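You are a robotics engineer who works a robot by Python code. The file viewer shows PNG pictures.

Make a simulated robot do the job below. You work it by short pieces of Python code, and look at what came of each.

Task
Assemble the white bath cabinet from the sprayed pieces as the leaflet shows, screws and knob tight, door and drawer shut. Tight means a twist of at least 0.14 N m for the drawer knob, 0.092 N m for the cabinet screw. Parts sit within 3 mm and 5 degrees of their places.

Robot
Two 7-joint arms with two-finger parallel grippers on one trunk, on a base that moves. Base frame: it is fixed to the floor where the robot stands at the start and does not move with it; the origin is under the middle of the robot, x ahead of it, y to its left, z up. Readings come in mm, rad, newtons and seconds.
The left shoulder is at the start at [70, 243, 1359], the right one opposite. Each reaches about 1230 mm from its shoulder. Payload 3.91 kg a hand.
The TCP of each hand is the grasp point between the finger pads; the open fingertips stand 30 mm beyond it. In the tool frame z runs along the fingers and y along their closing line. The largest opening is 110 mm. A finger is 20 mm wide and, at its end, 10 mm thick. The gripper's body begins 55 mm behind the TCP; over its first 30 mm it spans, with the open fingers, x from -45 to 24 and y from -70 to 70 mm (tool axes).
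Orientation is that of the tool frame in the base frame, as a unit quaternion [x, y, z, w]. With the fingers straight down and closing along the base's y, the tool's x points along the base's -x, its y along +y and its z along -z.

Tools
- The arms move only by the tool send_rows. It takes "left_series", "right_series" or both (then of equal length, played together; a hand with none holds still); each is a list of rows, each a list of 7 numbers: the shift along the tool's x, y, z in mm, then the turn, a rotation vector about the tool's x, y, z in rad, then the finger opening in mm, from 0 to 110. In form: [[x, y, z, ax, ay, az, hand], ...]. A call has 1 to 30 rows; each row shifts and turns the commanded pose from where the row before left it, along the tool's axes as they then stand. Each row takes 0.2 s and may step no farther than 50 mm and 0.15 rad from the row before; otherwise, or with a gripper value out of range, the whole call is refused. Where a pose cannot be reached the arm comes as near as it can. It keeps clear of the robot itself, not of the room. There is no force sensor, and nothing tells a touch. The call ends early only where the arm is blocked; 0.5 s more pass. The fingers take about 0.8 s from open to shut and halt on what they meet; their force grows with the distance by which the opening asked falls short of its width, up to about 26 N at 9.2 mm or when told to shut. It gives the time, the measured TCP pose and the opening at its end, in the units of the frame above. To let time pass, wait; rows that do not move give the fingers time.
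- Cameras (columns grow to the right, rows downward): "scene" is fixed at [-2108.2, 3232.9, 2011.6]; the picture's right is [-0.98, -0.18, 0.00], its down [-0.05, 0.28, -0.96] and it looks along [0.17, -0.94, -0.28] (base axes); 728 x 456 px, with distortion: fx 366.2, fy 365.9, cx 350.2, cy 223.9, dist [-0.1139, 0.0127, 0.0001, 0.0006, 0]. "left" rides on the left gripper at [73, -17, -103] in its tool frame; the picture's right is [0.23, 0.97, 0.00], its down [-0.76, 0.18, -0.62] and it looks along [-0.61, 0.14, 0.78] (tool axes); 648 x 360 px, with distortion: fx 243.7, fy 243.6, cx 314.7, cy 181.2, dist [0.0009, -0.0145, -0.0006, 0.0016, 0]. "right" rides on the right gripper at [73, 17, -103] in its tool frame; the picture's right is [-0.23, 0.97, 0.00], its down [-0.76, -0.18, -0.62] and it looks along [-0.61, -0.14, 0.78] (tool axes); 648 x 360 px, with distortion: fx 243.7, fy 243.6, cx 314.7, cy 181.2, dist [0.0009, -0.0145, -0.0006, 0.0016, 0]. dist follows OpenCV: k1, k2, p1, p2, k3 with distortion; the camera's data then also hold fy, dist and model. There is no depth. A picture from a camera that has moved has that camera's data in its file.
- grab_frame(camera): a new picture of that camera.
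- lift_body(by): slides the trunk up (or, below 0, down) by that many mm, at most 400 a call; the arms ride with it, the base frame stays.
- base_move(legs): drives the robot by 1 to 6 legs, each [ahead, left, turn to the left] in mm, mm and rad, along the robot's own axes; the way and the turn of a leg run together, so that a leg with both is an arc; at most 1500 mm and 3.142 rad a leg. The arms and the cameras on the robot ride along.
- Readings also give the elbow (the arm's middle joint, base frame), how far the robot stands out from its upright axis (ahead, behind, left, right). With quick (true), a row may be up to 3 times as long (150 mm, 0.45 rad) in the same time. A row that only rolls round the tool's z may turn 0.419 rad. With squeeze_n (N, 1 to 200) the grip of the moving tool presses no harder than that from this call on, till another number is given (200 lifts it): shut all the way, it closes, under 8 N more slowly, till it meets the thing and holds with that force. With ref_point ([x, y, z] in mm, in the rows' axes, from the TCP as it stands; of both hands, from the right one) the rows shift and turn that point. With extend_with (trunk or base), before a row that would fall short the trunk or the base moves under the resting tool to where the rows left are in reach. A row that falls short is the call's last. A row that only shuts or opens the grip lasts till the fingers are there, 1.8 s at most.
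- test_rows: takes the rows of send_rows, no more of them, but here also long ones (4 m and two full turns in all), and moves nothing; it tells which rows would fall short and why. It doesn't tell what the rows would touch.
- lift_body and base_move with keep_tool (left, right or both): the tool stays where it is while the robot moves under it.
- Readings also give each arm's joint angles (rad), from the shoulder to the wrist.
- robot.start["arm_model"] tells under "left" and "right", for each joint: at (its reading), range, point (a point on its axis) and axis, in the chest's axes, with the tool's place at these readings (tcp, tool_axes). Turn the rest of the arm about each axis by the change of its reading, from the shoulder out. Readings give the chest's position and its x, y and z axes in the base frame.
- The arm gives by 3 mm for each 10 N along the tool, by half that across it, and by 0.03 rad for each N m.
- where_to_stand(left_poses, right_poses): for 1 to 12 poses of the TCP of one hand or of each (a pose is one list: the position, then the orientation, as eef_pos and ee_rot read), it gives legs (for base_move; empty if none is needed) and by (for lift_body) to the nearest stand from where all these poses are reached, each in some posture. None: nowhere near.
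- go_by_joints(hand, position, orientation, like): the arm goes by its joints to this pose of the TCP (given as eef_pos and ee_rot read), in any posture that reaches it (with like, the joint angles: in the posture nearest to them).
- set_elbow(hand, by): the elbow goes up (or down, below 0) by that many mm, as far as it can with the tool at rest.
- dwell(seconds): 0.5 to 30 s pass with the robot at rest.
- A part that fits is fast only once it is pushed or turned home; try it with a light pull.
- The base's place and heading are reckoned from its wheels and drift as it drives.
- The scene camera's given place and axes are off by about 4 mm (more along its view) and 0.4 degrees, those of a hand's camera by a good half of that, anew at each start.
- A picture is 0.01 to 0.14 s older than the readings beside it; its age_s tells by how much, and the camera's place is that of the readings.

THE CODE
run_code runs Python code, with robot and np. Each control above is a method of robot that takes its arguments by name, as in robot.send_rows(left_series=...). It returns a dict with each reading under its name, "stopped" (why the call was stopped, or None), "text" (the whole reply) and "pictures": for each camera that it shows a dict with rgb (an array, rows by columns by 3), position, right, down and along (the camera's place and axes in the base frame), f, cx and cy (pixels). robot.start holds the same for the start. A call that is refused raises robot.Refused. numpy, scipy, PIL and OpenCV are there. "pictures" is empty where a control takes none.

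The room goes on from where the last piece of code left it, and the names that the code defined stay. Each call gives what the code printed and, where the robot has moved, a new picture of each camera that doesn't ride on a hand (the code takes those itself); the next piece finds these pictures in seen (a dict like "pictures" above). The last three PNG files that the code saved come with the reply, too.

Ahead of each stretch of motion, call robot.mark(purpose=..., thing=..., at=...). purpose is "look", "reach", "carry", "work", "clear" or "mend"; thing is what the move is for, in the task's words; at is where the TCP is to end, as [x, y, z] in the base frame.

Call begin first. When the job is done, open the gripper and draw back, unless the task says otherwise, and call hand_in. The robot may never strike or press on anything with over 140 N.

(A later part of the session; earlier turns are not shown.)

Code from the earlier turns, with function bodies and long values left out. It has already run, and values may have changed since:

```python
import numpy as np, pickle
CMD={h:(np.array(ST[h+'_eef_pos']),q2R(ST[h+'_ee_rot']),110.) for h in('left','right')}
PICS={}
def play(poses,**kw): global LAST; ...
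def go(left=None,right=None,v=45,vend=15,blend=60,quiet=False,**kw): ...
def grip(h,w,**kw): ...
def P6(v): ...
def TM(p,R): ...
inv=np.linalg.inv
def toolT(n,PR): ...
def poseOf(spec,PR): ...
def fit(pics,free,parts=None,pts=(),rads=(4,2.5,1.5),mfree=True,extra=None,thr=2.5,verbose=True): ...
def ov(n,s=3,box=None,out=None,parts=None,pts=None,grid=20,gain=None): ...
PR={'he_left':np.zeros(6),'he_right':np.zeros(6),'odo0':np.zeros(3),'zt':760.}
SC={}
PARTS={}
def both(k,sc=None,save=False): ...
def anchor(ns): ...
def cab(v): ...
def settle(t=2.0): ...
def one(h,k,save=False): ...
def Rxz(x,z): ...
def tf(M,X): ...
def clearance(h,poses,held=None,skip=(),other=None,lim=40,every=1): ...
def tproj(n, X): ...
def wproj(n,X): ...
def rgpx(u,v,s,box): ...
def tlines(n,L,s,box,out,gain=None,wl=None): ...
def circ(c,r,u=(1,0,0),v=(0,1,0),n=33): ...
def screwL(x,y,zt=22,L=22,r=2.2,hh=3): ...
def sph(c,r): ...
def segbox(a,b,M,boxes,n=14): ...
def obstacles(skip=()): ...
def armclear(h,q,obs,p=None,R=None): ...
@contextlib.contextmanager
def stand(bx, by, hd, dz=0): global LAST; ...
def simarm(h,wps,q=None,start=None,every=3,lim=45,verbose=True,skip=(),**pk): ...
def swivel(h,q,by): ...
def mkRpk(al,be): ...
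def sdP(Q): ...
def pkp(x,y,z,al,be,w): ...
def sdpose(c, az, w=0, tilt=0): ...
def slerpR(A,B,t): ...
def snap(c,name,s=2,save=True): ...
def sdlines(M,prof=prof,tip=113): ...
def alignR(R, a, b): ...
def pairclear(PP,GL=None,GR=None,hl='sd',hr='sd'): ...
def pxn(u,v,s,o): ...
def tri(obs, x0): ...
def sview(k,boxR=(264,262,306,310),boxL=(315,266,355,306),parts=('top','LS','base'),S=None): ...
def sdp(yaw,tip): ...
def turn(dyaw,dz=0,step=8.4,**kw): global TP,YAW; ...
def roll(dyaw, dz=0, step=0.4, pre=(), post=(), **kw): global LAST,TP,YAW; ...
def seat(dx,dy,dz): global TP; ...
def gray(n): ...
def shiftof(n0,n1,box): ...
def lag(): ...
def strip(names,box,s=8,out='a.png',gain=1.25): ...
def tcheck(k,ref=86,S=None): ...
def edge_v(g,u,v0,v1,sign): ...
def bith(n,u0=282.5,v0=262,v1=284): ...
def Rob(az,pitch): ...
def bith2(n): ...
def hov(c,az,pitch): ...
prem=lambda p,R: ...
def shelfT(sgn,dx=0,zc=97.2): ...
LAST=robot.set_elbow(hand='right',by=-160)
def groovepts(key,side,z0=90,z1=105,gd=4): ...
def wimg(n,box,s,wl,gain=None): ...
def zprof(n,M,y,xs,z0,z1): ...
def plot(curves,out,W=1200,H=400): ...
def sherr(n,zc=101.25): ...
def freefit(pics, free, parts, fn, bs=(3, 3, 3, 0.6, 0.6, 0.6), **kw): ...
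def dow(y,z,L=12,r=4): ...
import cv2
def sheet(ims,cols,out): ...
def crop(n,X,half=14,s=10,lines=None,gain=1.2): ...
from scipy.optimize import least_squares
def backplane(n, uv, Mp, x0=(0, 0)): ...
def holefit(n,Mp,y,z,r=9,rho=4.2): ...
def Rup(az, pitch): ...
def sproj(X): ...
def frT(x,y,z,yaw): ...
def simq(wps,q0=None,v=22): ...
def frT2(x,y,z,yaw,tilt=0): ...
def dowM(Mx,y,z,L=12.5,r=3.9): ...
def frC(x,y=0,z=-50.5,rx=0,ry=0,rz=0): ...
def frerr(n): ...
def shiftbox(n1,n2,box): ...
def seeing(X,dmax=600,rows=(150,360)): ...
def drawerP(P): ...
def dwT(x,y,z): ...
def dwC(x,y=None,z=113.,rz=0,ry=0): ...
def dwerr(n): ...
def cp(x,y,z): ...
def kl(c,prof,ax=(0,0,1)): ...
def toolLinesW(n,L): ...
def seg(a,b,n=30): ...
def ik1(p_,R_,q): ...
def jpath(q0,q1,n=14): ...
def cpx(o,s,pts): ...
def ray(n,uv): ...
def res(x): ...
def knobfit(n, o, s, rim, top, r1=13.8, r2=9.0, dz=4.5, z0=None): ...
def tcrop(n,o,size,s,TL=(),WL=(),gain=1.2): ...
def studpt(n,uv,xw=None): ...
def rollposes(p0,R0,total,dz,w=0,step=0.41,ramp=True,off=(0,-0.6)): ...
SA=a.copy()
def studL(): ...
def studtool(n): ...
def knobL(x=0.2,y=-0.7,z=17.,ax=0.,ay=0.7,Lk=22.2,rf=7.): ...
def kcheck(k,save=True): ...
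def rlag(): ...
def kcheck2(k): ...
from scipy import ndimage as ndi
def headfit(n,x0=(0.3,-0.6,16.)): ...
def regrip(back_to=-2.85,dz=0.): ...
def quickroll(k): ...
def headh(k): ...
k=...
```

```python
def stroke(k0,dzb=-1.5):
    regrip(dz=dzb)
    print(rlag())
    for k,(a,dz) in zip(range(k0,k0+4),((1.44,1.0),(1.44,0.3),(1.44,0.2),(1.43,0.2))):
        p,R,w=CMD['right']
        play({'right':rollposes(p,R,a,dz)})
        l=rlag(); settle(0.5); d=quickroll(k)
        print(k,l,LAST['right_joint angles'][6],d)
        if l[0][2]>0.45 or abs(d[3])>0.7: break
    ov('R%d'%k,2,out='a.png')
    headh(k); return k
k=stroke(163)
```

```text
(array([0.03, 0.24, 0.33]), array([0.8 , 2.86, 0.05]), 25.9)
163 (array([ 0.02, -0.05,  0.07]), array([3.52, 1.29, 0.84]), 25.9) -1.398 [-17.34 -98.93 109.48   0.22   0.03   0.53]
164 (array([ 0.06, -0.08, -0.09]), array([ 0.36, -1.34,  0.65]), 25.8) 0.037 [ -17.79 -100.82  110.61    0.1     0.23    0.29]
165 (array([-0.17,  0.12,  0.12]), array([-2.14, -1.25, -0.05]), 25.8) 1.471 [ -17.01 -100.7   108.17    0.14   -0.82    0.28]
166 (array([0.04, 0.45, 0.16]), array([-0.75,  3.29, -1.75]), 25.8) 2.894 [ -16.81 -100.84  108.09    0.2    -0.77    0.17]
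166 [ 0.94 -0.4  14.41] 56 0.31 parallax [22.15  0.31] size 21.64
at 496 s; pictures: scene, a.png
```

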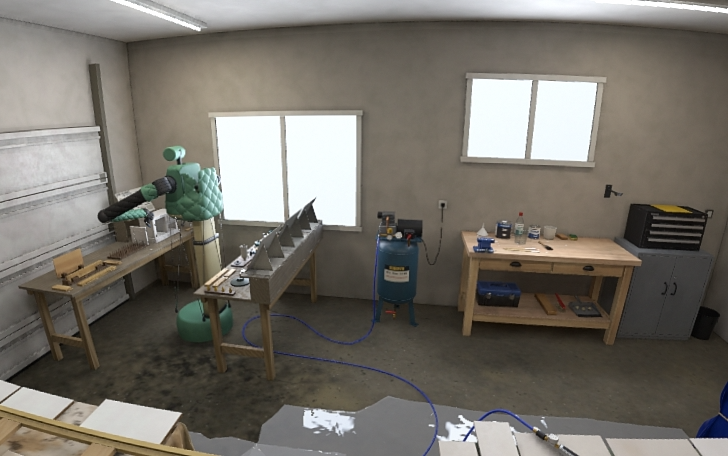

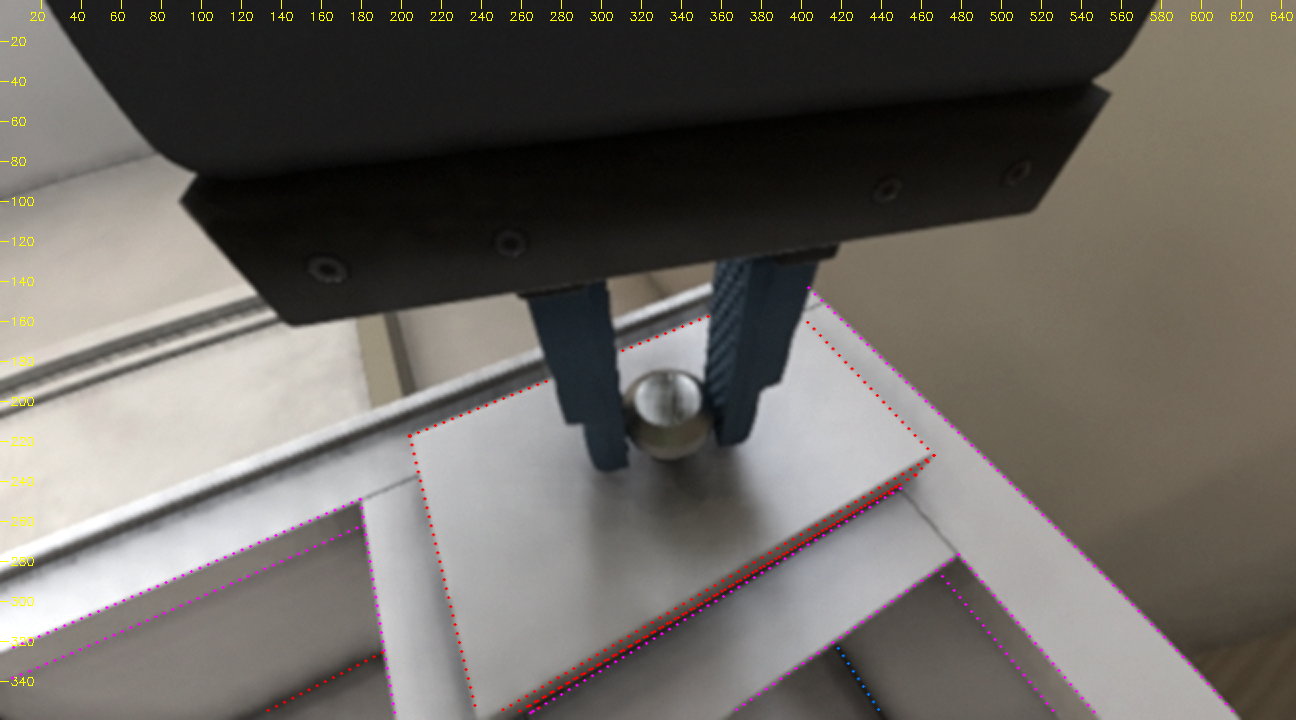

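```python
def camlag(k,Rc):
    Tt=toolT('R%d'%k,PR); return np.degrees(cv2.Rodrigues(Tt[:3,:3].T@Rc)[0].ravel()).round(2)
print(camlag(166,CMD['right'][1]))
p,R,w=CMD['right']; q7=LAST['right_joint angles'][6]
play({'right':[(p,R,36)]})
play({'right':rollposes(p,R,-2.85-q7,0.,w=36)})
play({'right':[(CMD['right'][0],CMD['right'][1],0)]},squeeze_n=200)
print(rlag())
for k in range(167,175):
    p,R,w=CMD['right']
    play({'right':rollposes(p,R,0.72,1.2 if k==167 else 0.2)})
    l=rlag(); settle(0.5); d=quickroll(k)
    print(k,l,LAST['right_joint angles'][6],d,camlag(k,CMD['right'][1]))
    if l[0][2]>0.45 or abs(d[3])>0.7: break
ov('R%d'%k,2,out='a.png')
headh(k)
```

```text
[0.13 0.27 0.2 ]
(array([0.36, 0.18, 0.13]), array([ 0.05,  3.51, -0.35]), 25.4)
167 (array([ 0.28, -0.05,  0.37]), array([1.97, 0.18, 0.25]), 25.5) -2.112 [-17.21 -99.19 110.74   1.21  -0.54   0.25] [0.34 0.32 0.5 ]
167 [ 0.22 -0.27 13.57] 55 0.25 parallax [29.22  4.85] size 21.86
at 502 s; pictures: scene, a.png
```

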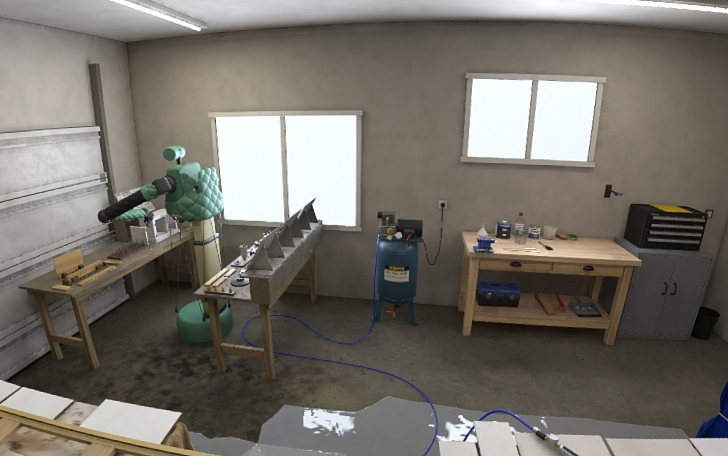

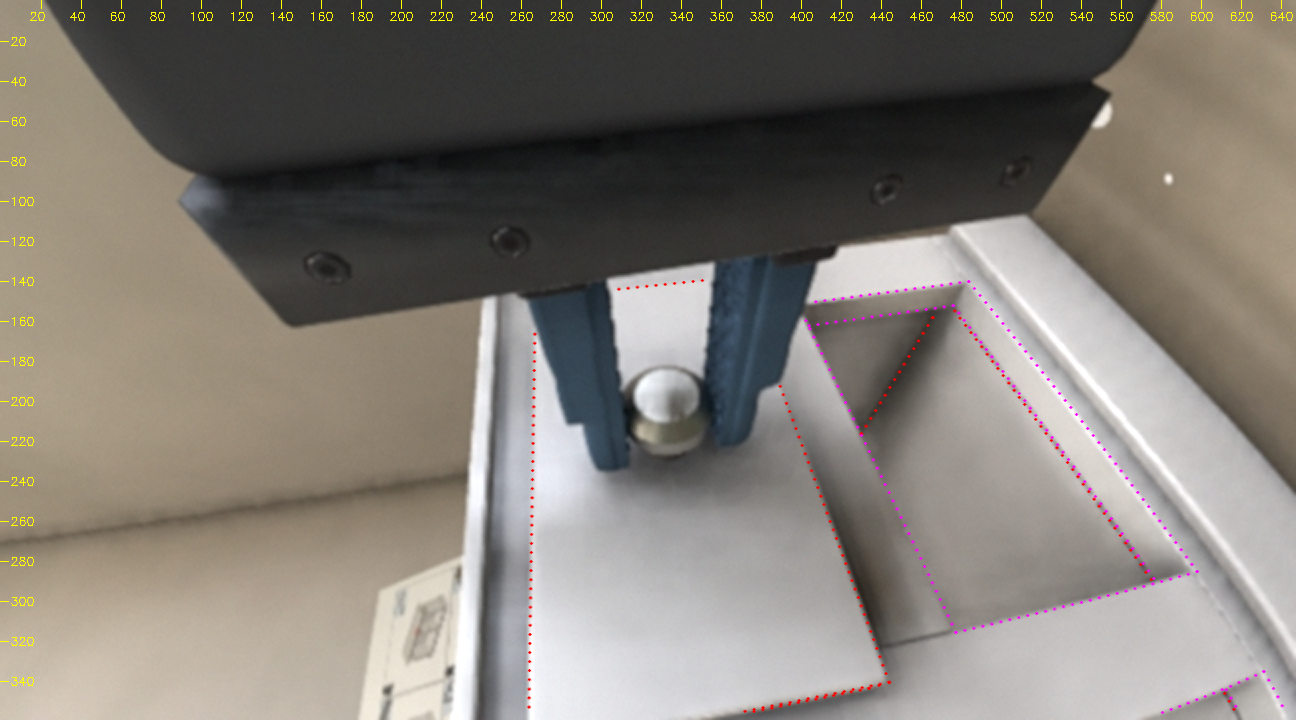

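```python
p,R,w=CMD['right']
play({'right':rollposes(p,R,0.6,0.0,step=0.25)})
k=168
l=rlag(); settle(0.5); d=quickroll(k)
print(k,l,LAST['right_joint angles'][6],d,camlag(k,CMD['right'][1]))
ov('R%d'%k,2,out='a.png')
sheet([tcrop('L163',(222,215),(70,55),9,gain=1.2),tcrop('L168',(222,215),(70,55),9,gain=1.2)],2,'b.png')
```

```text
168 (array([ 0.39, -0.21,  0.57]), array([ 2.85, -1.43, -0.85]), 25.4) -1.518 [-17.2  -99.57 110.15   1.1   -0.17   0.4 ] [ 0.77 -0.36  0.6 ]
at 503 s; pictures: scene, a.png, b.png
```

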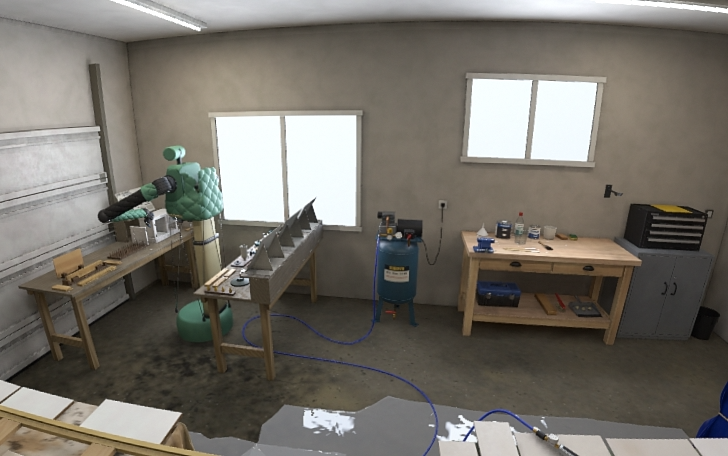

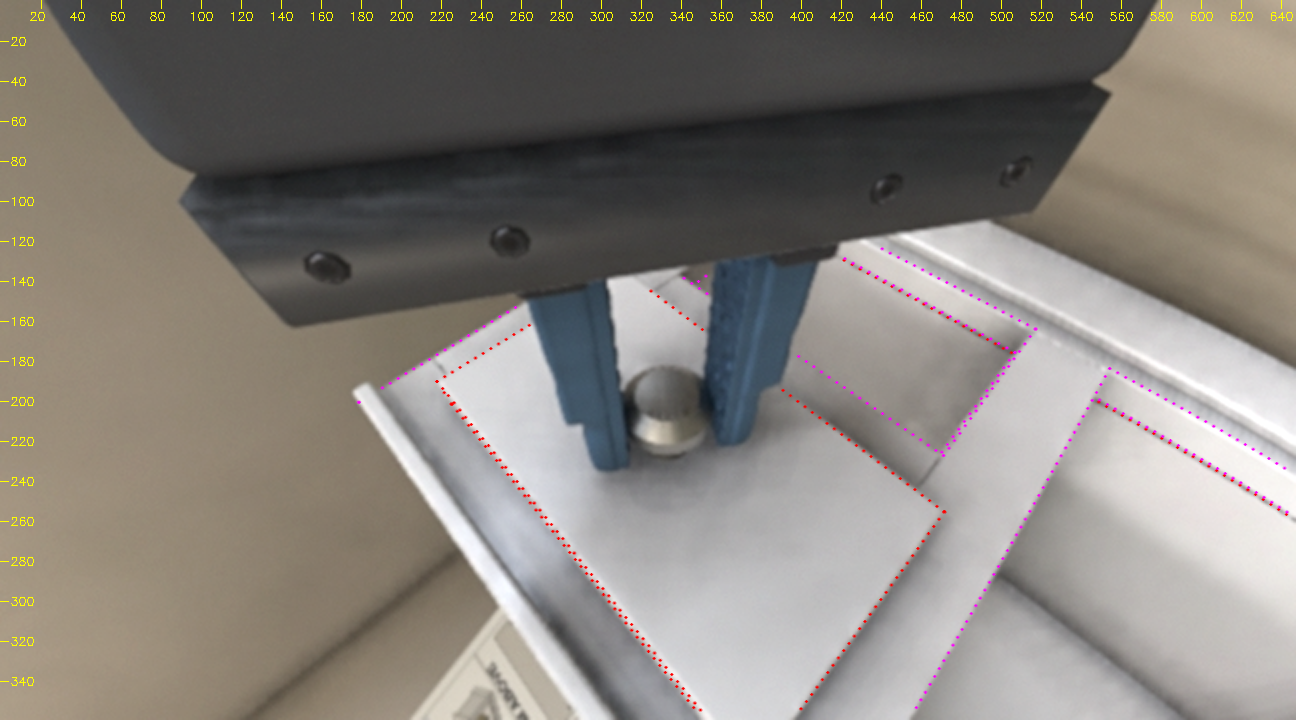

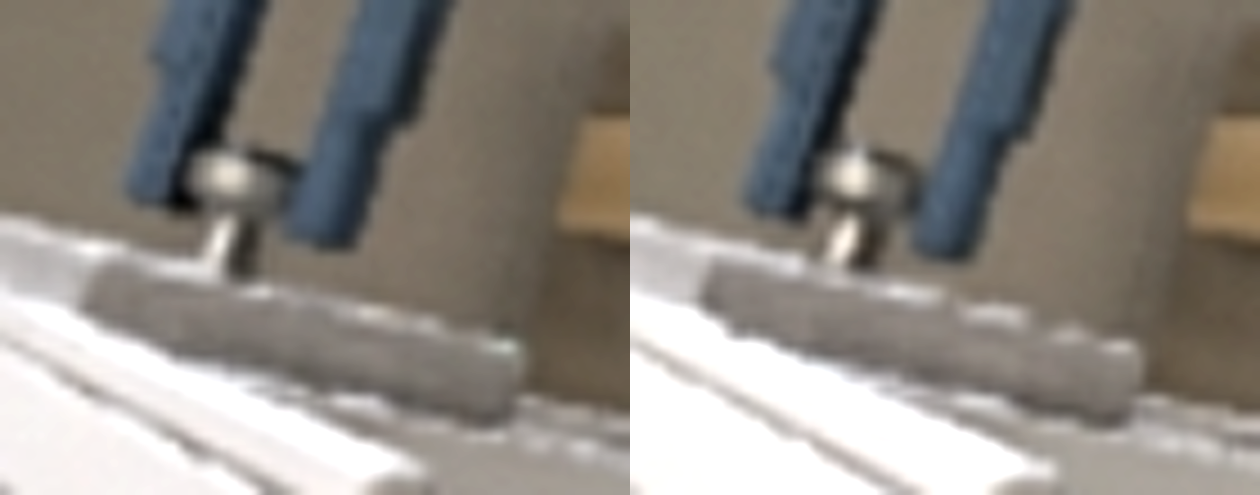

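```python
print(PARTS['door0'](PR)[0], PR['DR0'])
print(seeing([[538,228,930]],dmax=420,rows=(130,360))[:40])
sheet([tcrop('L168',(400,310),(170,50),7,gain=1.1)],1,'a.png')
sheet([tcrop('L168',(300,255),(130,55),9,gain=1.1)],1,'b.png')
sheet([tcrop('R152',(530,40),(118,120),8,gain=1.1)],1,'c.png')
```

```text
[[0, 189.9210179263729, -7.335059107286128, 7.335059107286128, 0, 185.5142753861951]] [546.202 227.904 779.734  -0.023  -0.012  -0.068]
[('R20', 191, [563, 351, 1075]), ('L125', 200, [509, 322, 1105]), ('L126', 200, [509, 322, 1105]), ('L127', 200, [509, 322, 1105]), ('L128', 200, [509, 322, 1104]), ('L130', 200, [508, 322, 1104]), ('L131', 200, [507, 322, 1105]), ('L133', 200, [508, 322, 1104]), ('L134', 200, [508, 322, 1104]), ('L135', 200, [507, 322, 1105]), ('L136', 200, [508, 322, 1104]), ('L137', 200, [507, 322, 1104]), ('L138', 200, [507, 322, 1105]), ('L139', 200, [507, 322, 1104]), ('L142', 200, [508, 322, 1104]), ('L143', 200, [507, 322, 1104]), ('L144', 200, [507, 322, 1104]), ('L145', 200, [508, 322, 1105]), ('L146', 200, [507, 322, 1105]), ('L147', 200, [507, 322, 1105]), ('L148', 200, [507, 322, 1104]), ('L149', 200, [507, 322, 1105]), ('L150', 200, [507, 322, 1105]), ('L151', 200, [507, 322, 1104]), ('L152', 200, [508, 322, 1105]), ('L153', 200, [507, 322, 1104]), ('L154', 200, [508, 322, 1104]), ('L155', 200, [507, 322, 1104]), ('L156', 200, [508, 322, 1104]), ('L157', 200, [507, 322, 1104]), ('L158', 200, [508, 322, 1104]), ('L159', 200, [508, 322, 1104]), ('L160', 200, [508, 322, 1104]), ('L161', 200, [507, 322, 1105]), ('L162', 200, [507, 322, 1104]), ('L163', 200, [507, 322, 1105]), ('L164', 200, [508, 322, 1104]), ('L165', 200, [507, 322, 1104]), ('L166', 200, [507, 322, 1104]), ('L167', 200, [507, 322, 1104])]
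at 503 s; pictures: a.png, b.png, c.png
```

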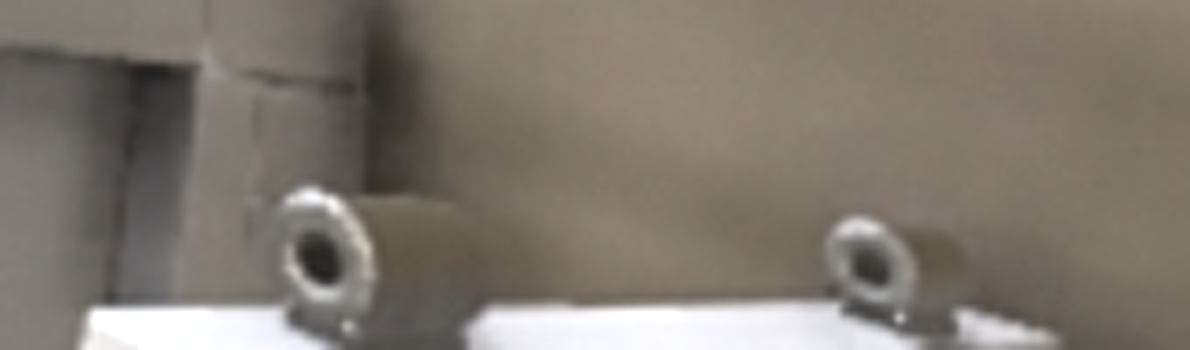

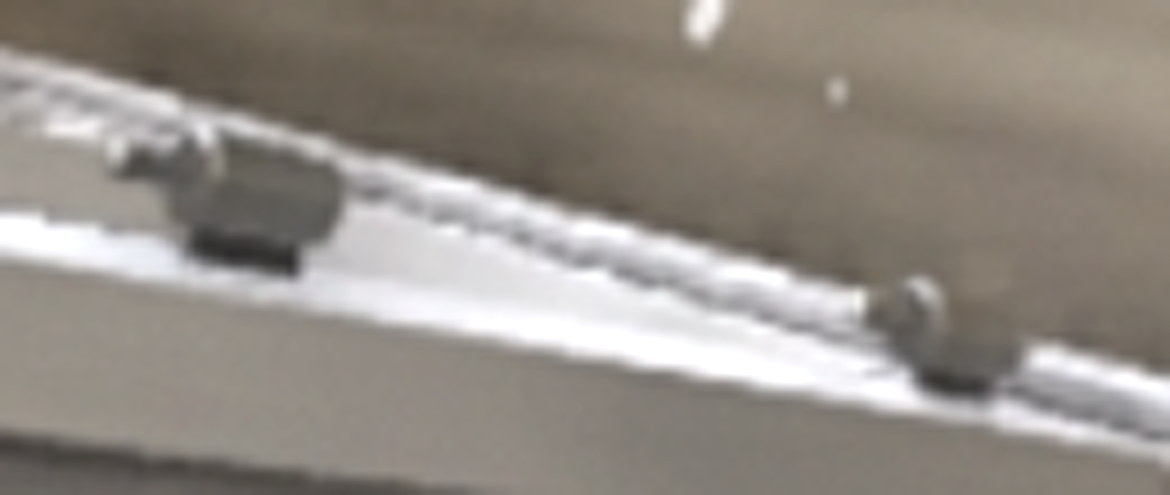

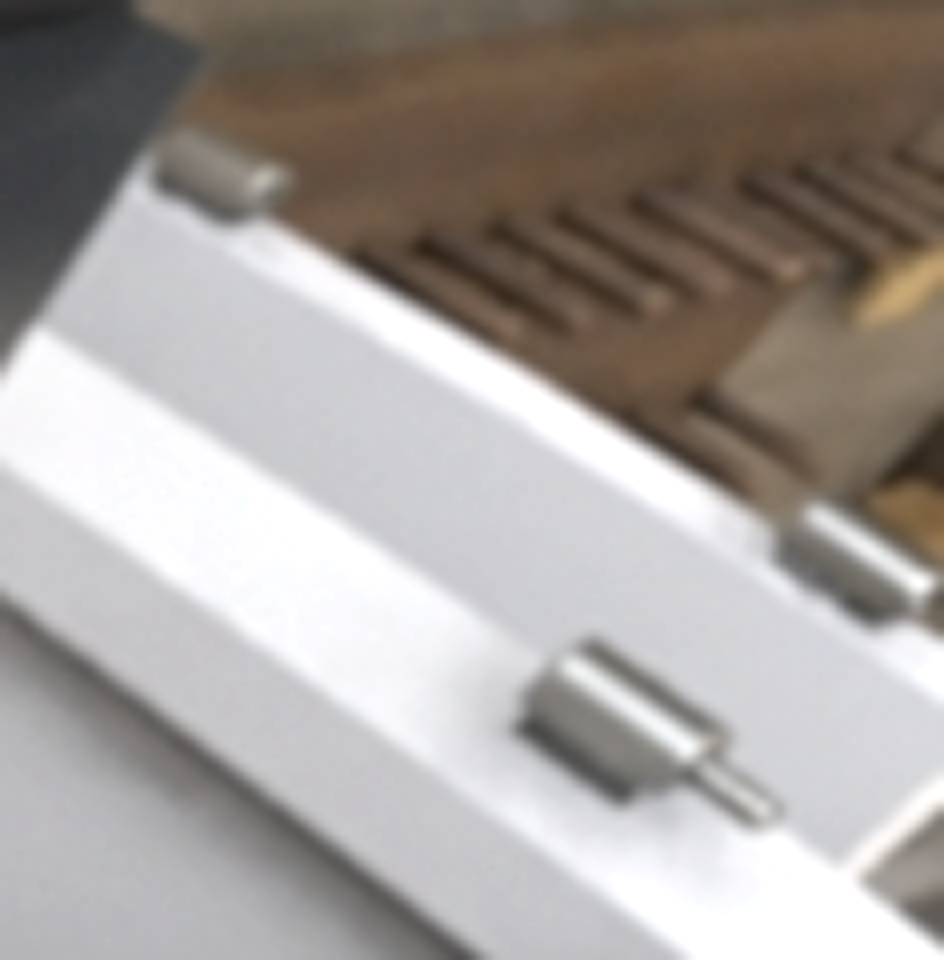

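```python
HP=dict(px=-24.2,py=182.2,zt1=211.,zt2=92.,pl=12.,kh=20.,kr=6.5,pr=2.2)
DB=dict(bx=-7.,by=0.,z1=163.,z2=44.,bh=20.,br=6.5,bi=2.8)
def zc(M,x,y,z,r,n=25): return tf(M,np.array(circ((x,y,z),r,(1,0,0),(0,1,0),n)))
def pinL(M,which=(0,1)):
    out=[]
    for i in which:
        zt=HP['zt1'] if i==0 else HP['zt2']
        out+= [zc(M,HP['px'],HP['py'],zt,HP['pr'],13),zc(M,HP['px'],HP['py'],zt-HP['pl'],HP['kr']),zc(M,HP['px'],HP['py'],zt-HP['pl']-HP['kh'],HP['kr'])]
    return out
def barL(M,which=(0,1)):
    out=[]
    for i in which:
        z=DB['z1'] if i==0 else DB['z2']
        out+=[zc(M,DB['bx'],DB['by'],z,DB['bi'],13),zc(M,DB['bx'],DB['by'],z,DB['br']),zc(M,DB['bx'],DB['by'],z-DB['bh'],DB['br'])]
    return out
def pinsheet(ns,out,half=22,s=7):
    ims=[]
    for i in (0,1):
        for n in ns:
            M_=poseOf(SC[n]['frame'],PR); zt=HP['zt1'] if i==0 else HP['zt2']
            ims.append(crop(n,tf(M_,np.array([[HP['px'],HP['py'],zt-14]]))[0],half=half,s=s,gain=1.1,lines=pinL(M_,(i,))))
    sheet(ims,len(ns),out)
def barsheet(ns,out,half=22,s=7):
    ims=[]
    for i in (0,1):
        for n in ns:
            M_=poseOf(SC[n]['door0'],PR); z=DB['z1'] if i==0 else DB['z2']
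            ims.append(crop(n,tf(M_,np.array([[DB['bx'],DB['by'],z-10]]))[0],half=half,s=s,gain=1.1,lines=barL(M_,(i,))))
    sheet(ims,len(ns),out)
pinsheet(['R152','R154','L126','L168'],'a.png')
barsheet(['L168','R20','R152','R125'],'b.png')
print([ (n,d) for n,d,c in seeing([[538,228,930]],dmax=420,rows=(130,360)) if not (n[0]=='L' and int(n[1:])>124)])
Mf0=P6(PR['FR0']);print([ (n,d) for n,d,c in seeing(tf(Mf0,np.array([[-24,182,200]])),dmax=420,rows=(130,360)) if int(n[1:])<125])
```

```text
[('R20', 191), ('L16', 221), ('L13', 222), ('L14', 222), ('L17', 222), ('L10', 225), ('L15', 225), ('L11', 227), ('L12', 229), ('R19', 244), ('R46', 255), ('R24', 277), ('R45', 308), ('L45', 328), ('R11', 354), ('R12', 354), ('R13', 354), ('R16', 354), ('R18', 354), ('R8', 355), ('R9', 355), ('R10', 355), ('R14', 355), ('R17', 355), ('R15', 356), ('L6', 363), ('L43', 375), ('R125', 396), ('L94', 400), ('L93', 403), ('L80', 406), ('L7', 408), ('L79', 408), ('L82', 408), ('L46', 409), ('L89', 412)]
[('L7', 267), ('L19', 308), ('L6', 318)]
at 503 s; pictures: a.png, b.png
```

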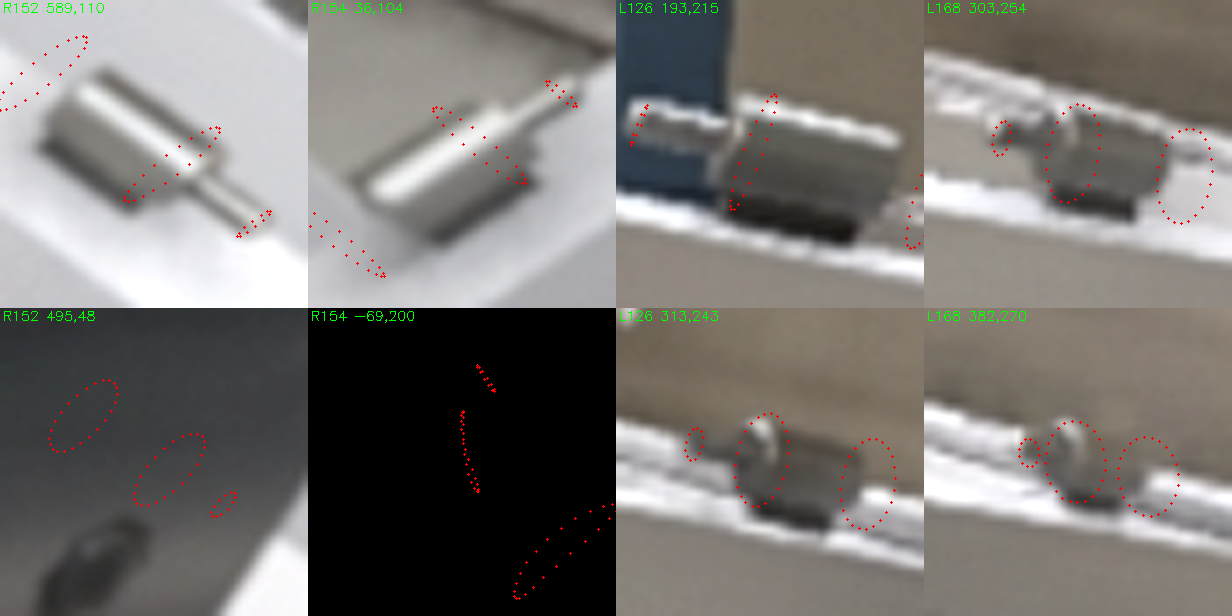

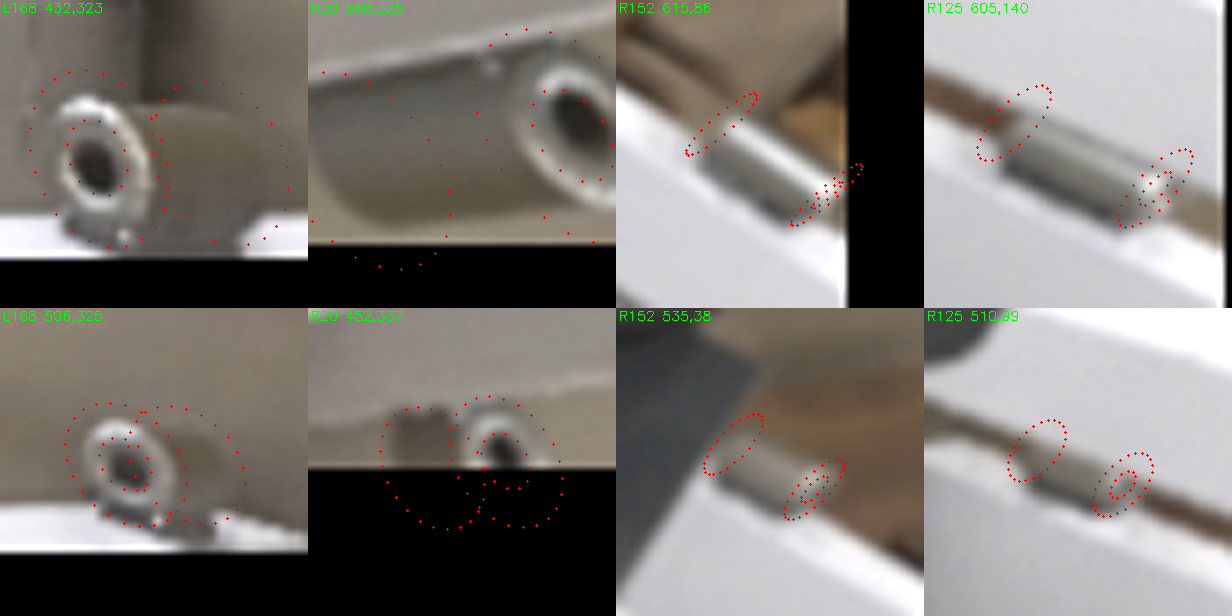

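```python
def trirel(part,obs,x0):
    def f(x):
        out=[]
        for n,uv in obs:
            out+=list(np.array(wproj(n,tf(poseOf(SC[n][part],PR),np.array([x]))))[0]-np.array(uv))
        return out
    r=least_squares(f,np.array(x0,float)); return r.x.round(2),r.fun.round(1)
c1=lambda o,a,b,s=7:cpx(o,s,[(a,b)])[0]
print(trirel('door0',[('L168',c1((432,323),96,166)),('R20',c1((560,325),275,118)),('R125',c1((605,140),231,190))],[-7,0,163]))
print(trirel('door0',[('L168',c1((506,325),128,159)),('R20',c1((452,337),195,144)),('R152',c1((535,38),196,182)),('R125',c1((510,99),201,179))],[-7,0,44]))
print(trirel('frame',[('R152',c1((589,110),257,224)),('R154',c1((36,104),262,88)),('L126',c1((193,215),16,120)),('L168',c1((303,254),73,135))],[-24,182,211]))
print(trirel('frame',[('R152',c1((589,110),195,180)),('R154',c1((36,104),197,125)),('L126',c1((193,215),115,140))],[-24,182,201]))
# arm simulation
Dr=P6(PR['DR0'])
for nm,sx in [('cam free side',1),('cam hinge side',-1)]:
    Rg=Dr[:3,:3]@Rxz(np.array([sx,0,0.]),np.array([0,0,-1.]))
    g=tf(Dr,np.array([[94,0,185.5-15]]))[0]
    pL,RL,_=CMD['left']
    print(nm,g)
    wps=[(np.array([540,235,1060.]),slerpR(RL,Rg,0.5),70),(g+[0,0,75],Rg,45),(g,Rg,40)]
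    q,P=simarm('left',wps,every=100,skip=('door0',))
    Gd=inv(TM(g,Rg))@Dr
    def drH(x,y,z,yaw):  # hinge axis position, door bottom z
        Md=P6(np.array([x,y,z,0,0,yaw],float))@P6(np.array([6.,0,0,0,0,0])); Tt=Md@inv(Gd); return (Tt[:3,3],Tt[:3,:3],15)
    wps2=[drH(540,228,830,0),drH(420,290,835,-35),drH(440,260,832,-90),drH(490,130,830,-118),drH(522,110,830,-118),drH(522,110,817,-118)]
    q2,P2=simarm('left',wps2,q=q,start=(g,Rg,15),every=5,skip=('door0',))
    clearance('left',P2,held=('door0',Gd),skip=('door0',),lim=30)
```

```text
(array([ -6.34,  -0.33, 163.64]), array([-1. , -0.3, -0.8,  0.6,  0.2,  0.7]))
(array([-6.45,  0.15, 43.98]), array([-0.2,  0.4, -0.1,  0.6,  0.2,  0.3, -0.4,  0.1]))
(array([-24.57, 181.47, 211.71]), array([ 0.2,  0.4, -0.3,  0.4,  0.1, -0. , -0.2, -0.2]))
(array([-24.92, 181.34, 202.19]), array([-0.1, -0.3, -0.5,  0.6, -0.9, -0.3]))
cam free side [640.167 227.862 950.254]
0 [ 480.  222. 1042.] [ 1.18  0.45 -1.78  1.94  0.5  -0.62 -1.03] 0.0 [ 398.  841. 1286.]
10 [640. 228. 950.] [ 1.39  0.06 -2.    1.24  1.54 -1.09 -1.9 ] 0.0 [ 462.  636. 1370.]
left n 11 ikerr 0.0 margin 0.46 arm clear {}
0 [640. 228. 968.] [ 1.41  0.07 -1.99  1.27  1.54 -1.11 -1.89] 0.0 [ 465.  640. 1381.]
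5 [ 513.  230. 1005.] [ 1.49  0.13 -2.03  1.63  1.46 -1.1  -2.17] 0.0 [ 470.  672. 1425.]
10 [ 460.  184. 1003.] [ 1.5   0.04 -2.05  1.66  1.45 -1.09 -2.72] 0.0 [ 471.  625. 1429.]
15 [ 442.   72. 1001.] [ 1.8  -0.37 -2.39  1.62  1.57 -0.65 -2.99] 64.9 [ 417.  419. 1567.]
18 [475.  22. 988.] [ 1.75 -0.39 -2.4   1.54  1.44 -0.62 -2.99] 101.2 [ 415.  406. 1542.]
left n 19 ikerr 101.2 margin 0.01 arm clear {}
left 19 {('fingers', 'frame'): (np.float64(24.4), 18), ('body', 'frame'): (np.float64(12.6), 18), ('body', 'top'): (np.float64(12.6), 18), ('door0', 'base'): (np.float64(20.9), 18), ('door0', 'LS'): (np.float64(16.8), 8), ('door0', 'frame'): (np.float64(-3.1), 8), ('door0', 'top'): (np.float64(9.7), 8), ('door0', 'rack'): (np.float64(-3.6), 0)}
cam hinge side [640.167 227.862 950.254]
0 [ 476.  221. 1041.] [ 1.11  0.46 -1.72  1.95  0.41 -0.64 -0.97] 0.0 [ 381.  847. 1255.]
25 [640. 228. 950.] [ 0.68 -0.07 -0.8   1.24  0.44 -1.76  0.81] 0.0 [ 288.  578. 1079.]
left n 26 ikerr 0.0 margin 0.13 arm clear {}
0 [640. 228. 968.] [ 0.68 -0.07 -0.8   1.27  0.45 -1.79  0.82] 0.0 [ 292.  579. 1082.]
5 [ 513.  230. 1005.] [ 0.62  0.06 -0.96  1.63  0.57 -1.92  0.49] 0.0 [ 267.  643. 1056.]
10 [ 460.  184. 1003.] [ 0.7   0.06 -1.14  1.66  0.69 -1.86  0.01] 0.0 [ 294.  641. 1078.]
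15 [ 442.   72. 1001.] [ 0.83 -0.09 -1.3   1.47  0.79 -1.75 -0.54] 0.0 [ 331.  556. 1126.]
18 [475.  22. 988.] [ 0.87 -0.19 -1.32  1.27  0.8  -1.67 -0.71] 0.0 [ 338.  503. 1152.]
left n 19 ikerr 0.0 margin 0.09 arm clear {}
left 19 {('fingers', 'frame'): (np.float64(24.4), 18), ('body', 'frame'): (np.float64(12.6), 18), ('body', 'top'): (np.float64(14.2), 18), ('door0', 'base'): (np.float64(20.9), 18), ('door0', 'LS'): (np.float64(16.8), 8), ('door0', 'frame'): (np.float64(-3.1), 8), ('door0', 'top'): (np.float64(9.7), 8), ('door0', 'rack'): (np.float64(-3.6), 0)}
at 503 s; pictures: none, as the robot has not moved
```

```python
HP.update(px=-24.7,py=181.4,zt1=211.7,zt2=92.2,pl=9.5,kh=16.5,kr=5.,pr=1.8)
DB.update(bx=-6.4,by=0.,z1=163.6,z2=44.,bh=18.,br=5.,bi=2.1)
PR['cDW']=np.array([-16.9,-100.5,108.6,0,0,0.2])
anchor(['R168','L168'])
Rg=Dr[:3,:3]@Rxz(np.array([-1,0,0.]),np.array([0,0,-1.]))
g=tf(Dr,np.array([[100,0,185.5-15]]))[0]
pL,RL,_=CMD['left']; p,R,w=CMD['right']
wL=[(np.array([520,260,1075.]),slerpR(RL,Rg,0.35),85),(np.array([610,245,1060.]),slerpR(RL,Rg,0.8),55),(g+[0,0,72],Rg,45),(g+[0,0,58],Rg,45)]
Rob_=Rxz(np.array([0,1.,0]),np.array([1.,0,0]))
wR=[(p+[-45,0,0],R,60),(np.array([350,-100,945.]),slerpR(R,Rob_,0.5),90),(np.array([285,95,915.]),Rob_,110)]
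qL,PL=simarm('left',wL,every=5,skip=('door0',))
qR,PRr=simarm('right',wR,every=4)
qR2,_=simarm('right',[(np.array([435,100,915.]),Rob_,110)],q=qR,start=wR[-1],every=4)
clearance('left',PL,lim=50); clearance('right',PRr[1:],lim=50)
```

```text
right true-cmd [ 0.56 -0.4   0.05] [-0.6  -0.85 -0.1 ]
left true-cmd [-0.81 -0.18  0.29] [ 0.01 -0.11 -0.11]
0 [ 475.  222. 1042.] [ 1.11  0.47 -1.72  1.96  0.41 -0.64 -0.97] 0.0 [ 381.  849. 1256.]
5 [ 503.  246. 1063.] [ 0.94  0.45 -1.49  1.99  0.34 -1.02 -0.53] 0.0 [ 345.  843. 1192.]
10 [ 539.  257. 1072.] [ 0.86  0.35 -1.31  1.92  0.37 -1.38 -0.11] 0.0 [ 334.  792. 1150.]
15 [ 583.  249. 1064.] [ 0.8   0.2  -1.13  1.73  0.44 -1.66  0.28] 0.0 [ 329.  713. 1119.]
20 [ 625.  238. 1044.] [ 0.75  0.03 -0.93  1.47  0.49 -1.83  0.66] 0.0 [ 320.  629. 1103.]
24 [ 646.  228. 1008.] [ 0.73 -0.05 -0.82  1.3   0.51 -1.84  0.85] 0.0 [ 311.  586. 1099.]
left n 25 ikerr 0.0 margin 0.15 arm clear {}
0 [ 461. -173.  966.] [ 0.99  1.32 -2.03  1.8  -1.24 -1.14 -1.53] 0.0 [  45. -358. 1370.]
4 [340. -67. 940.] [ 0.86  1.28 -2.11  1.99 -1.26 -1.39 -2.03] 0.0 [  45. -350. 1339.]
8 [290.  81. 917.] [ 0.75  1.05 -2.11  2.07 -1.21 -1.61 -2.47] 0.0 [ 105. -296. 1247.]
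9 [285.  95. 915.] [ 0.74  1.03 -2.11  2.08 -1.21 -1.63 -2.51] 0.0 [ 110. -288. 1236.]
right n 10 ikerr 0.0 margin 0.38 arm clear {}
0 [300.  95. 915.] [ 0.75  1.02 -2.1   2.07 -1.19 -1.61 -2.51] 0.0 [ 115. -287. 1238.]
4 [423. 100. 915.] [ 0.86  0.97 -2.03  1.95 -1.05 -1.46 -2.48] 0.0 [ 161. -269. 1246.]
5 [435. 100. 915.] [ 0.87  0.96 -2.02  1.94 -1.04 -1.45 -2.47] 0.0 [ 166. -267. 1246.]
right n 6 ikerr 0.0 margin 0.4 arm clear {}
left 25 {('fingers', 'door0'): (np.float64(19.9), 24)}
right 9 {}
at 503 s; pictures: none, as the robot has not moved
```

```python
robot.mark(purpose='clear',thing='drawer knob',at=[285,95,915])
grip('right',45)
settle(1.0)
print(quickroll(169))
ov('R169',2,out='a.png')
sheet([tcrop('L138',(222,215),(70,55),9,gain=1.0),tcrop('L169',(222,215),(70,55),9,gain=1.0)],2,'b.png')
```

```text
right pos [ 479.7 -175.5  966.1] err [ 0.7 -2.3  0.2] rot err deg [0.46 0.59 0.06] w 44.6 j [0.997, 1.321, -2.019, 1.791, -1.239, -1.117, -1.51] elb [50.8, -350.1, 1377.7]
t 503.8 stopped None trunk [-924.0, 16.0] base [-141.7, 409.8, -0.02]
[-17.12 -99.89 108.85   0.1    0.14   0.45]
at 504 s; pictures: scene, a.png, b.png
```

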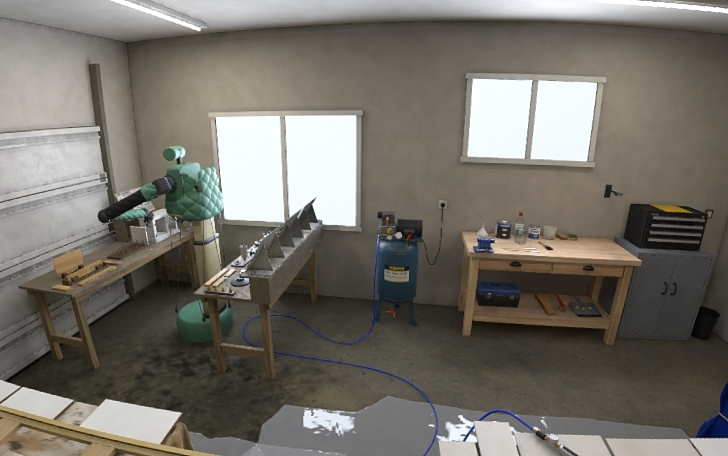

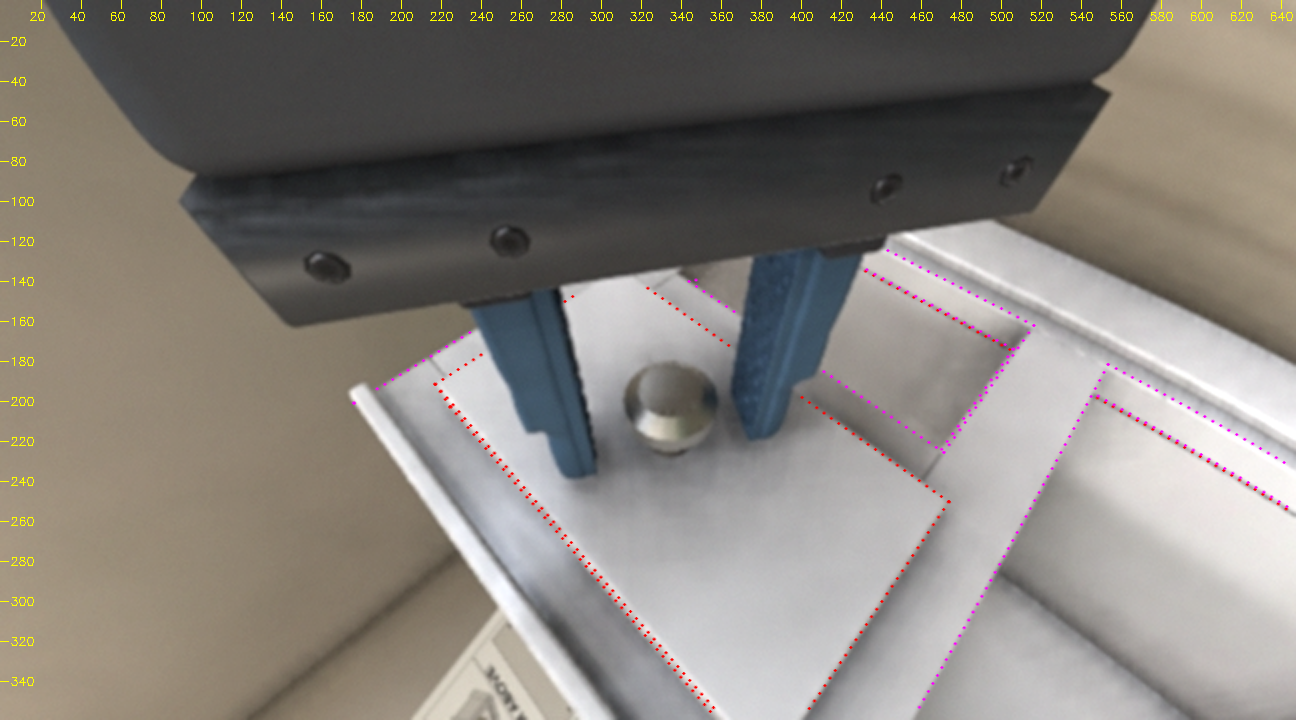

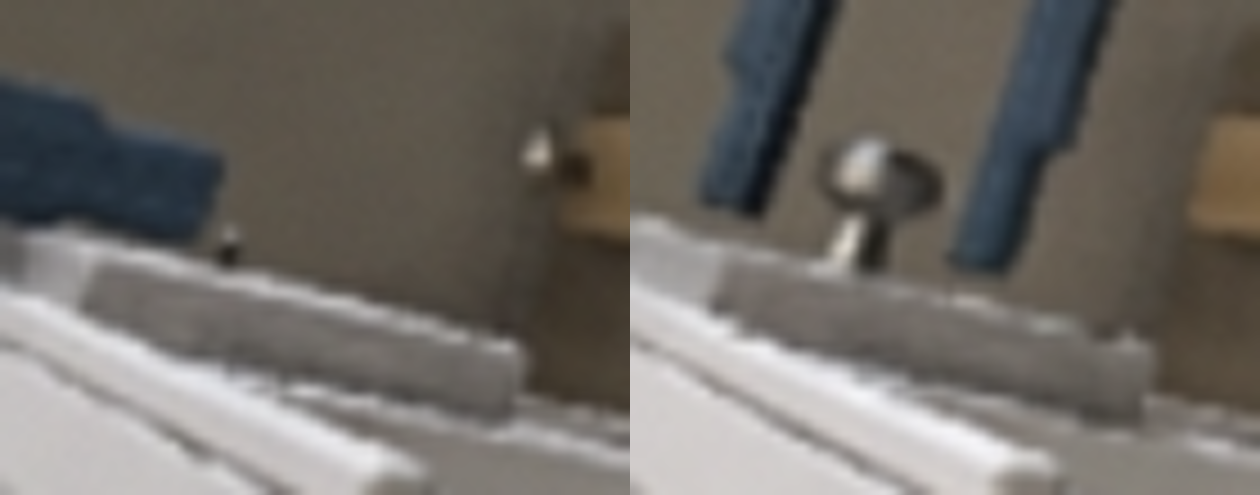

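```python
robot.mark(purpose='reach',thing='door',at=[round(float(x)) for x in g])
p,R,w=CMD['right']
wR=[(p+[-45,0,0],R,60),(np.array([350,-100,945.]),slerpR(R,Rob_,0.5),90),(np.array([285,95,915.]),Rob_,110)]
go(left=wL,right=wR,v=48,vend=12,blend=45)
settle(1.5)
both(170)
ov('L170',2,out='a.png'); ov('R170',2,out='b.png')
```

```text
left pos [ 648.6  225.3 1009.2] err [ 2.4 -2.6  0.9] rot err deg [ 0.14 -0.1  -0.39] w 45.4 j [0.717, -0.07, -0.794, 1.319, 0.464, -1.866, 0.841] elb [306.3, 585.0, 1089.1]
right pos [284.8  93.5 917.7] err [-0.2 -1.5  2.7] rot err deg [ 0.57  0.46 -0.11] w 107.5 j [0.75, 1.042, -2.135, 2.1, -1.22, -1.639, -2.501] elb [109.5, -285.7, 1243.1]
t 509.6 stopped None trunk [-924.0, 16.0] base [-141.7, 409.7, -0.02]
at 510 s; pictures: scene, a.png, b.png
```

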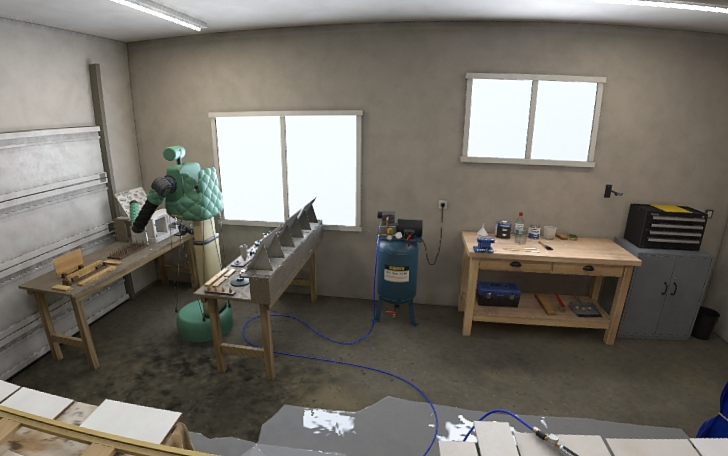

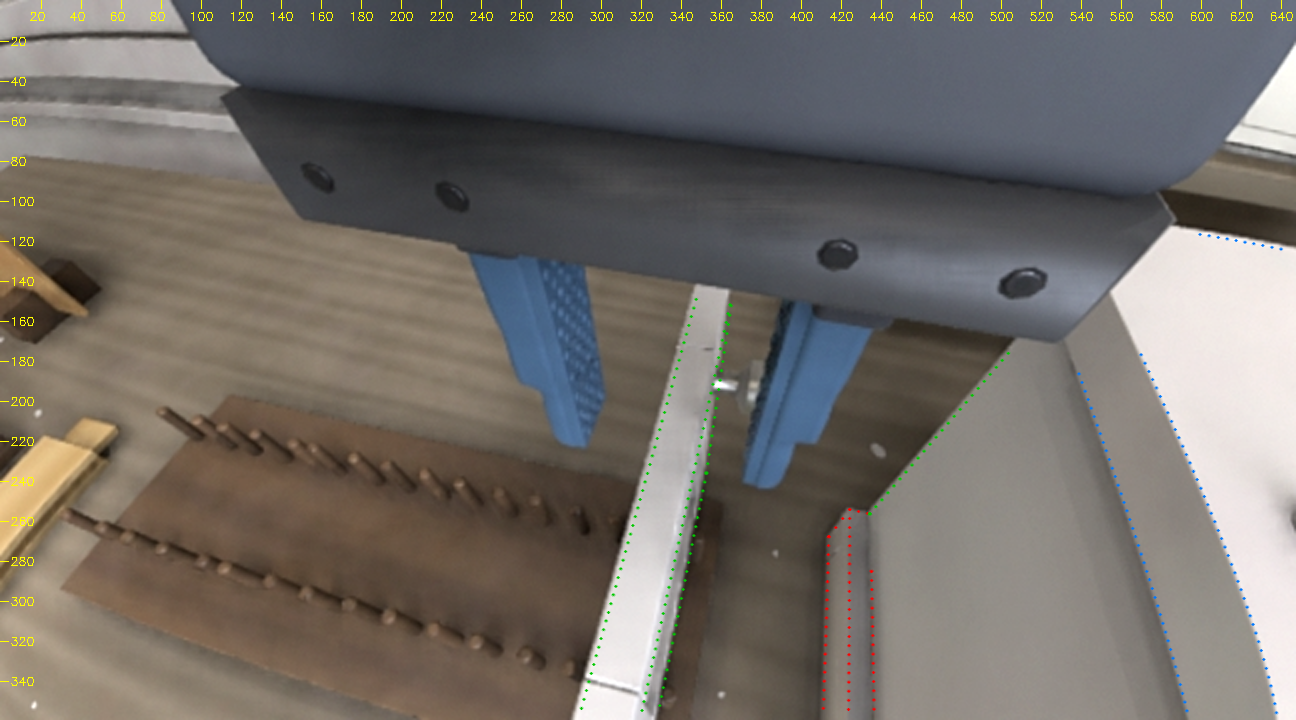

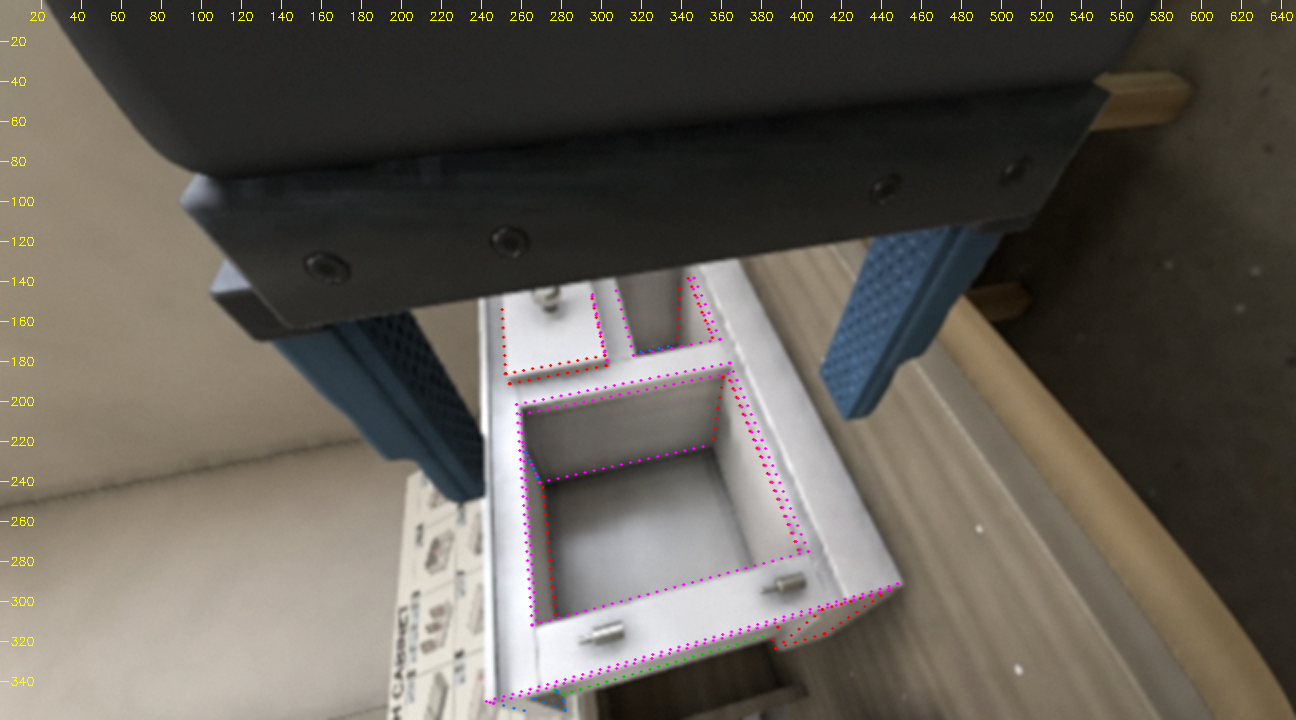

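```python
fit(['L170','R170'],{'DR0':(1,1,.5,.5,.2,.3)},parts=['door0','base','LS','top','frame'],rads=(5,3,2,1.5))
anchor(['L170','R170'])
print(PR['in_left'],PR['in_right'],PR['gLS'],PR['gBK'])
Dr=P6(PR['DR0'])
Rg=Dr[:3,:3]@Rxz(np.array([-1,0,0.]),np.array([0,0,-1.]))
g=tf(Dr,np.array([[100,0,185.5-15]]))[0]
robot.mark(purpose='reach',thing='door',at=[round(float(x)) for x in g])
go(left=[(g+[0,0,28],Rg,38),(g,Rg,30)],v=20,vend=6,blend=10,quiet=True)
grip('left',0)
settle(1.0)
one('left',171)
ov('L171',2,out='a.png')
```

```text
L170 base:69/0.31 LS:26/0.09 door0:149/0.14 top:105/0.07 pts [0.2, 0.1] m [ 0.   -1.16  0.74 -0.06  0.01  0.2 ]
R170 base:65/0.80 LS:27/0.31 frame:321/0.47 top:14/0.07 pts [0.2, 0.4] m [-1.3   0.95  0.2  -0.08 -0.22 -0.13]
  DR0 [546.21 228.07 779.81  -0.07  -0.03  -0.01] +- [0.99 0.33 0.48 0.08 0.2  0.09]
left true-cmd [ 2.57 -0.11  0.42] [ 0.21 -0.04 -0.28]
right true-cmd [-0.18  0.71  4.49] [ 0.6   0.44 -0.22]
[ 0.474 -0.074 -0.295  0.001 -0.016] [ 0.522  0.262 -0.576  0.076 -0.038] [ 83.417   0.044 185.851  -0.05  179.571   0.171] [173.07   -0.58  185.672  -0.136 180.198  -0.108]
left pos [647.9 225.8 950.8] err [ 1.8 -2.5  0.4] rot err deg [-0.04  0.15  0.01] w 14.6 j [0.686, -0.065, -0.82, 1.255, 0.454, -1.77, 0.833] elb [294.5, 585.4, 1079.8]
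t 511.9 stopped None trunk [-924.0, 16.0] base [-141.7, 409.8, -0.02]
at 512 s; pictures: scene, a.png
```

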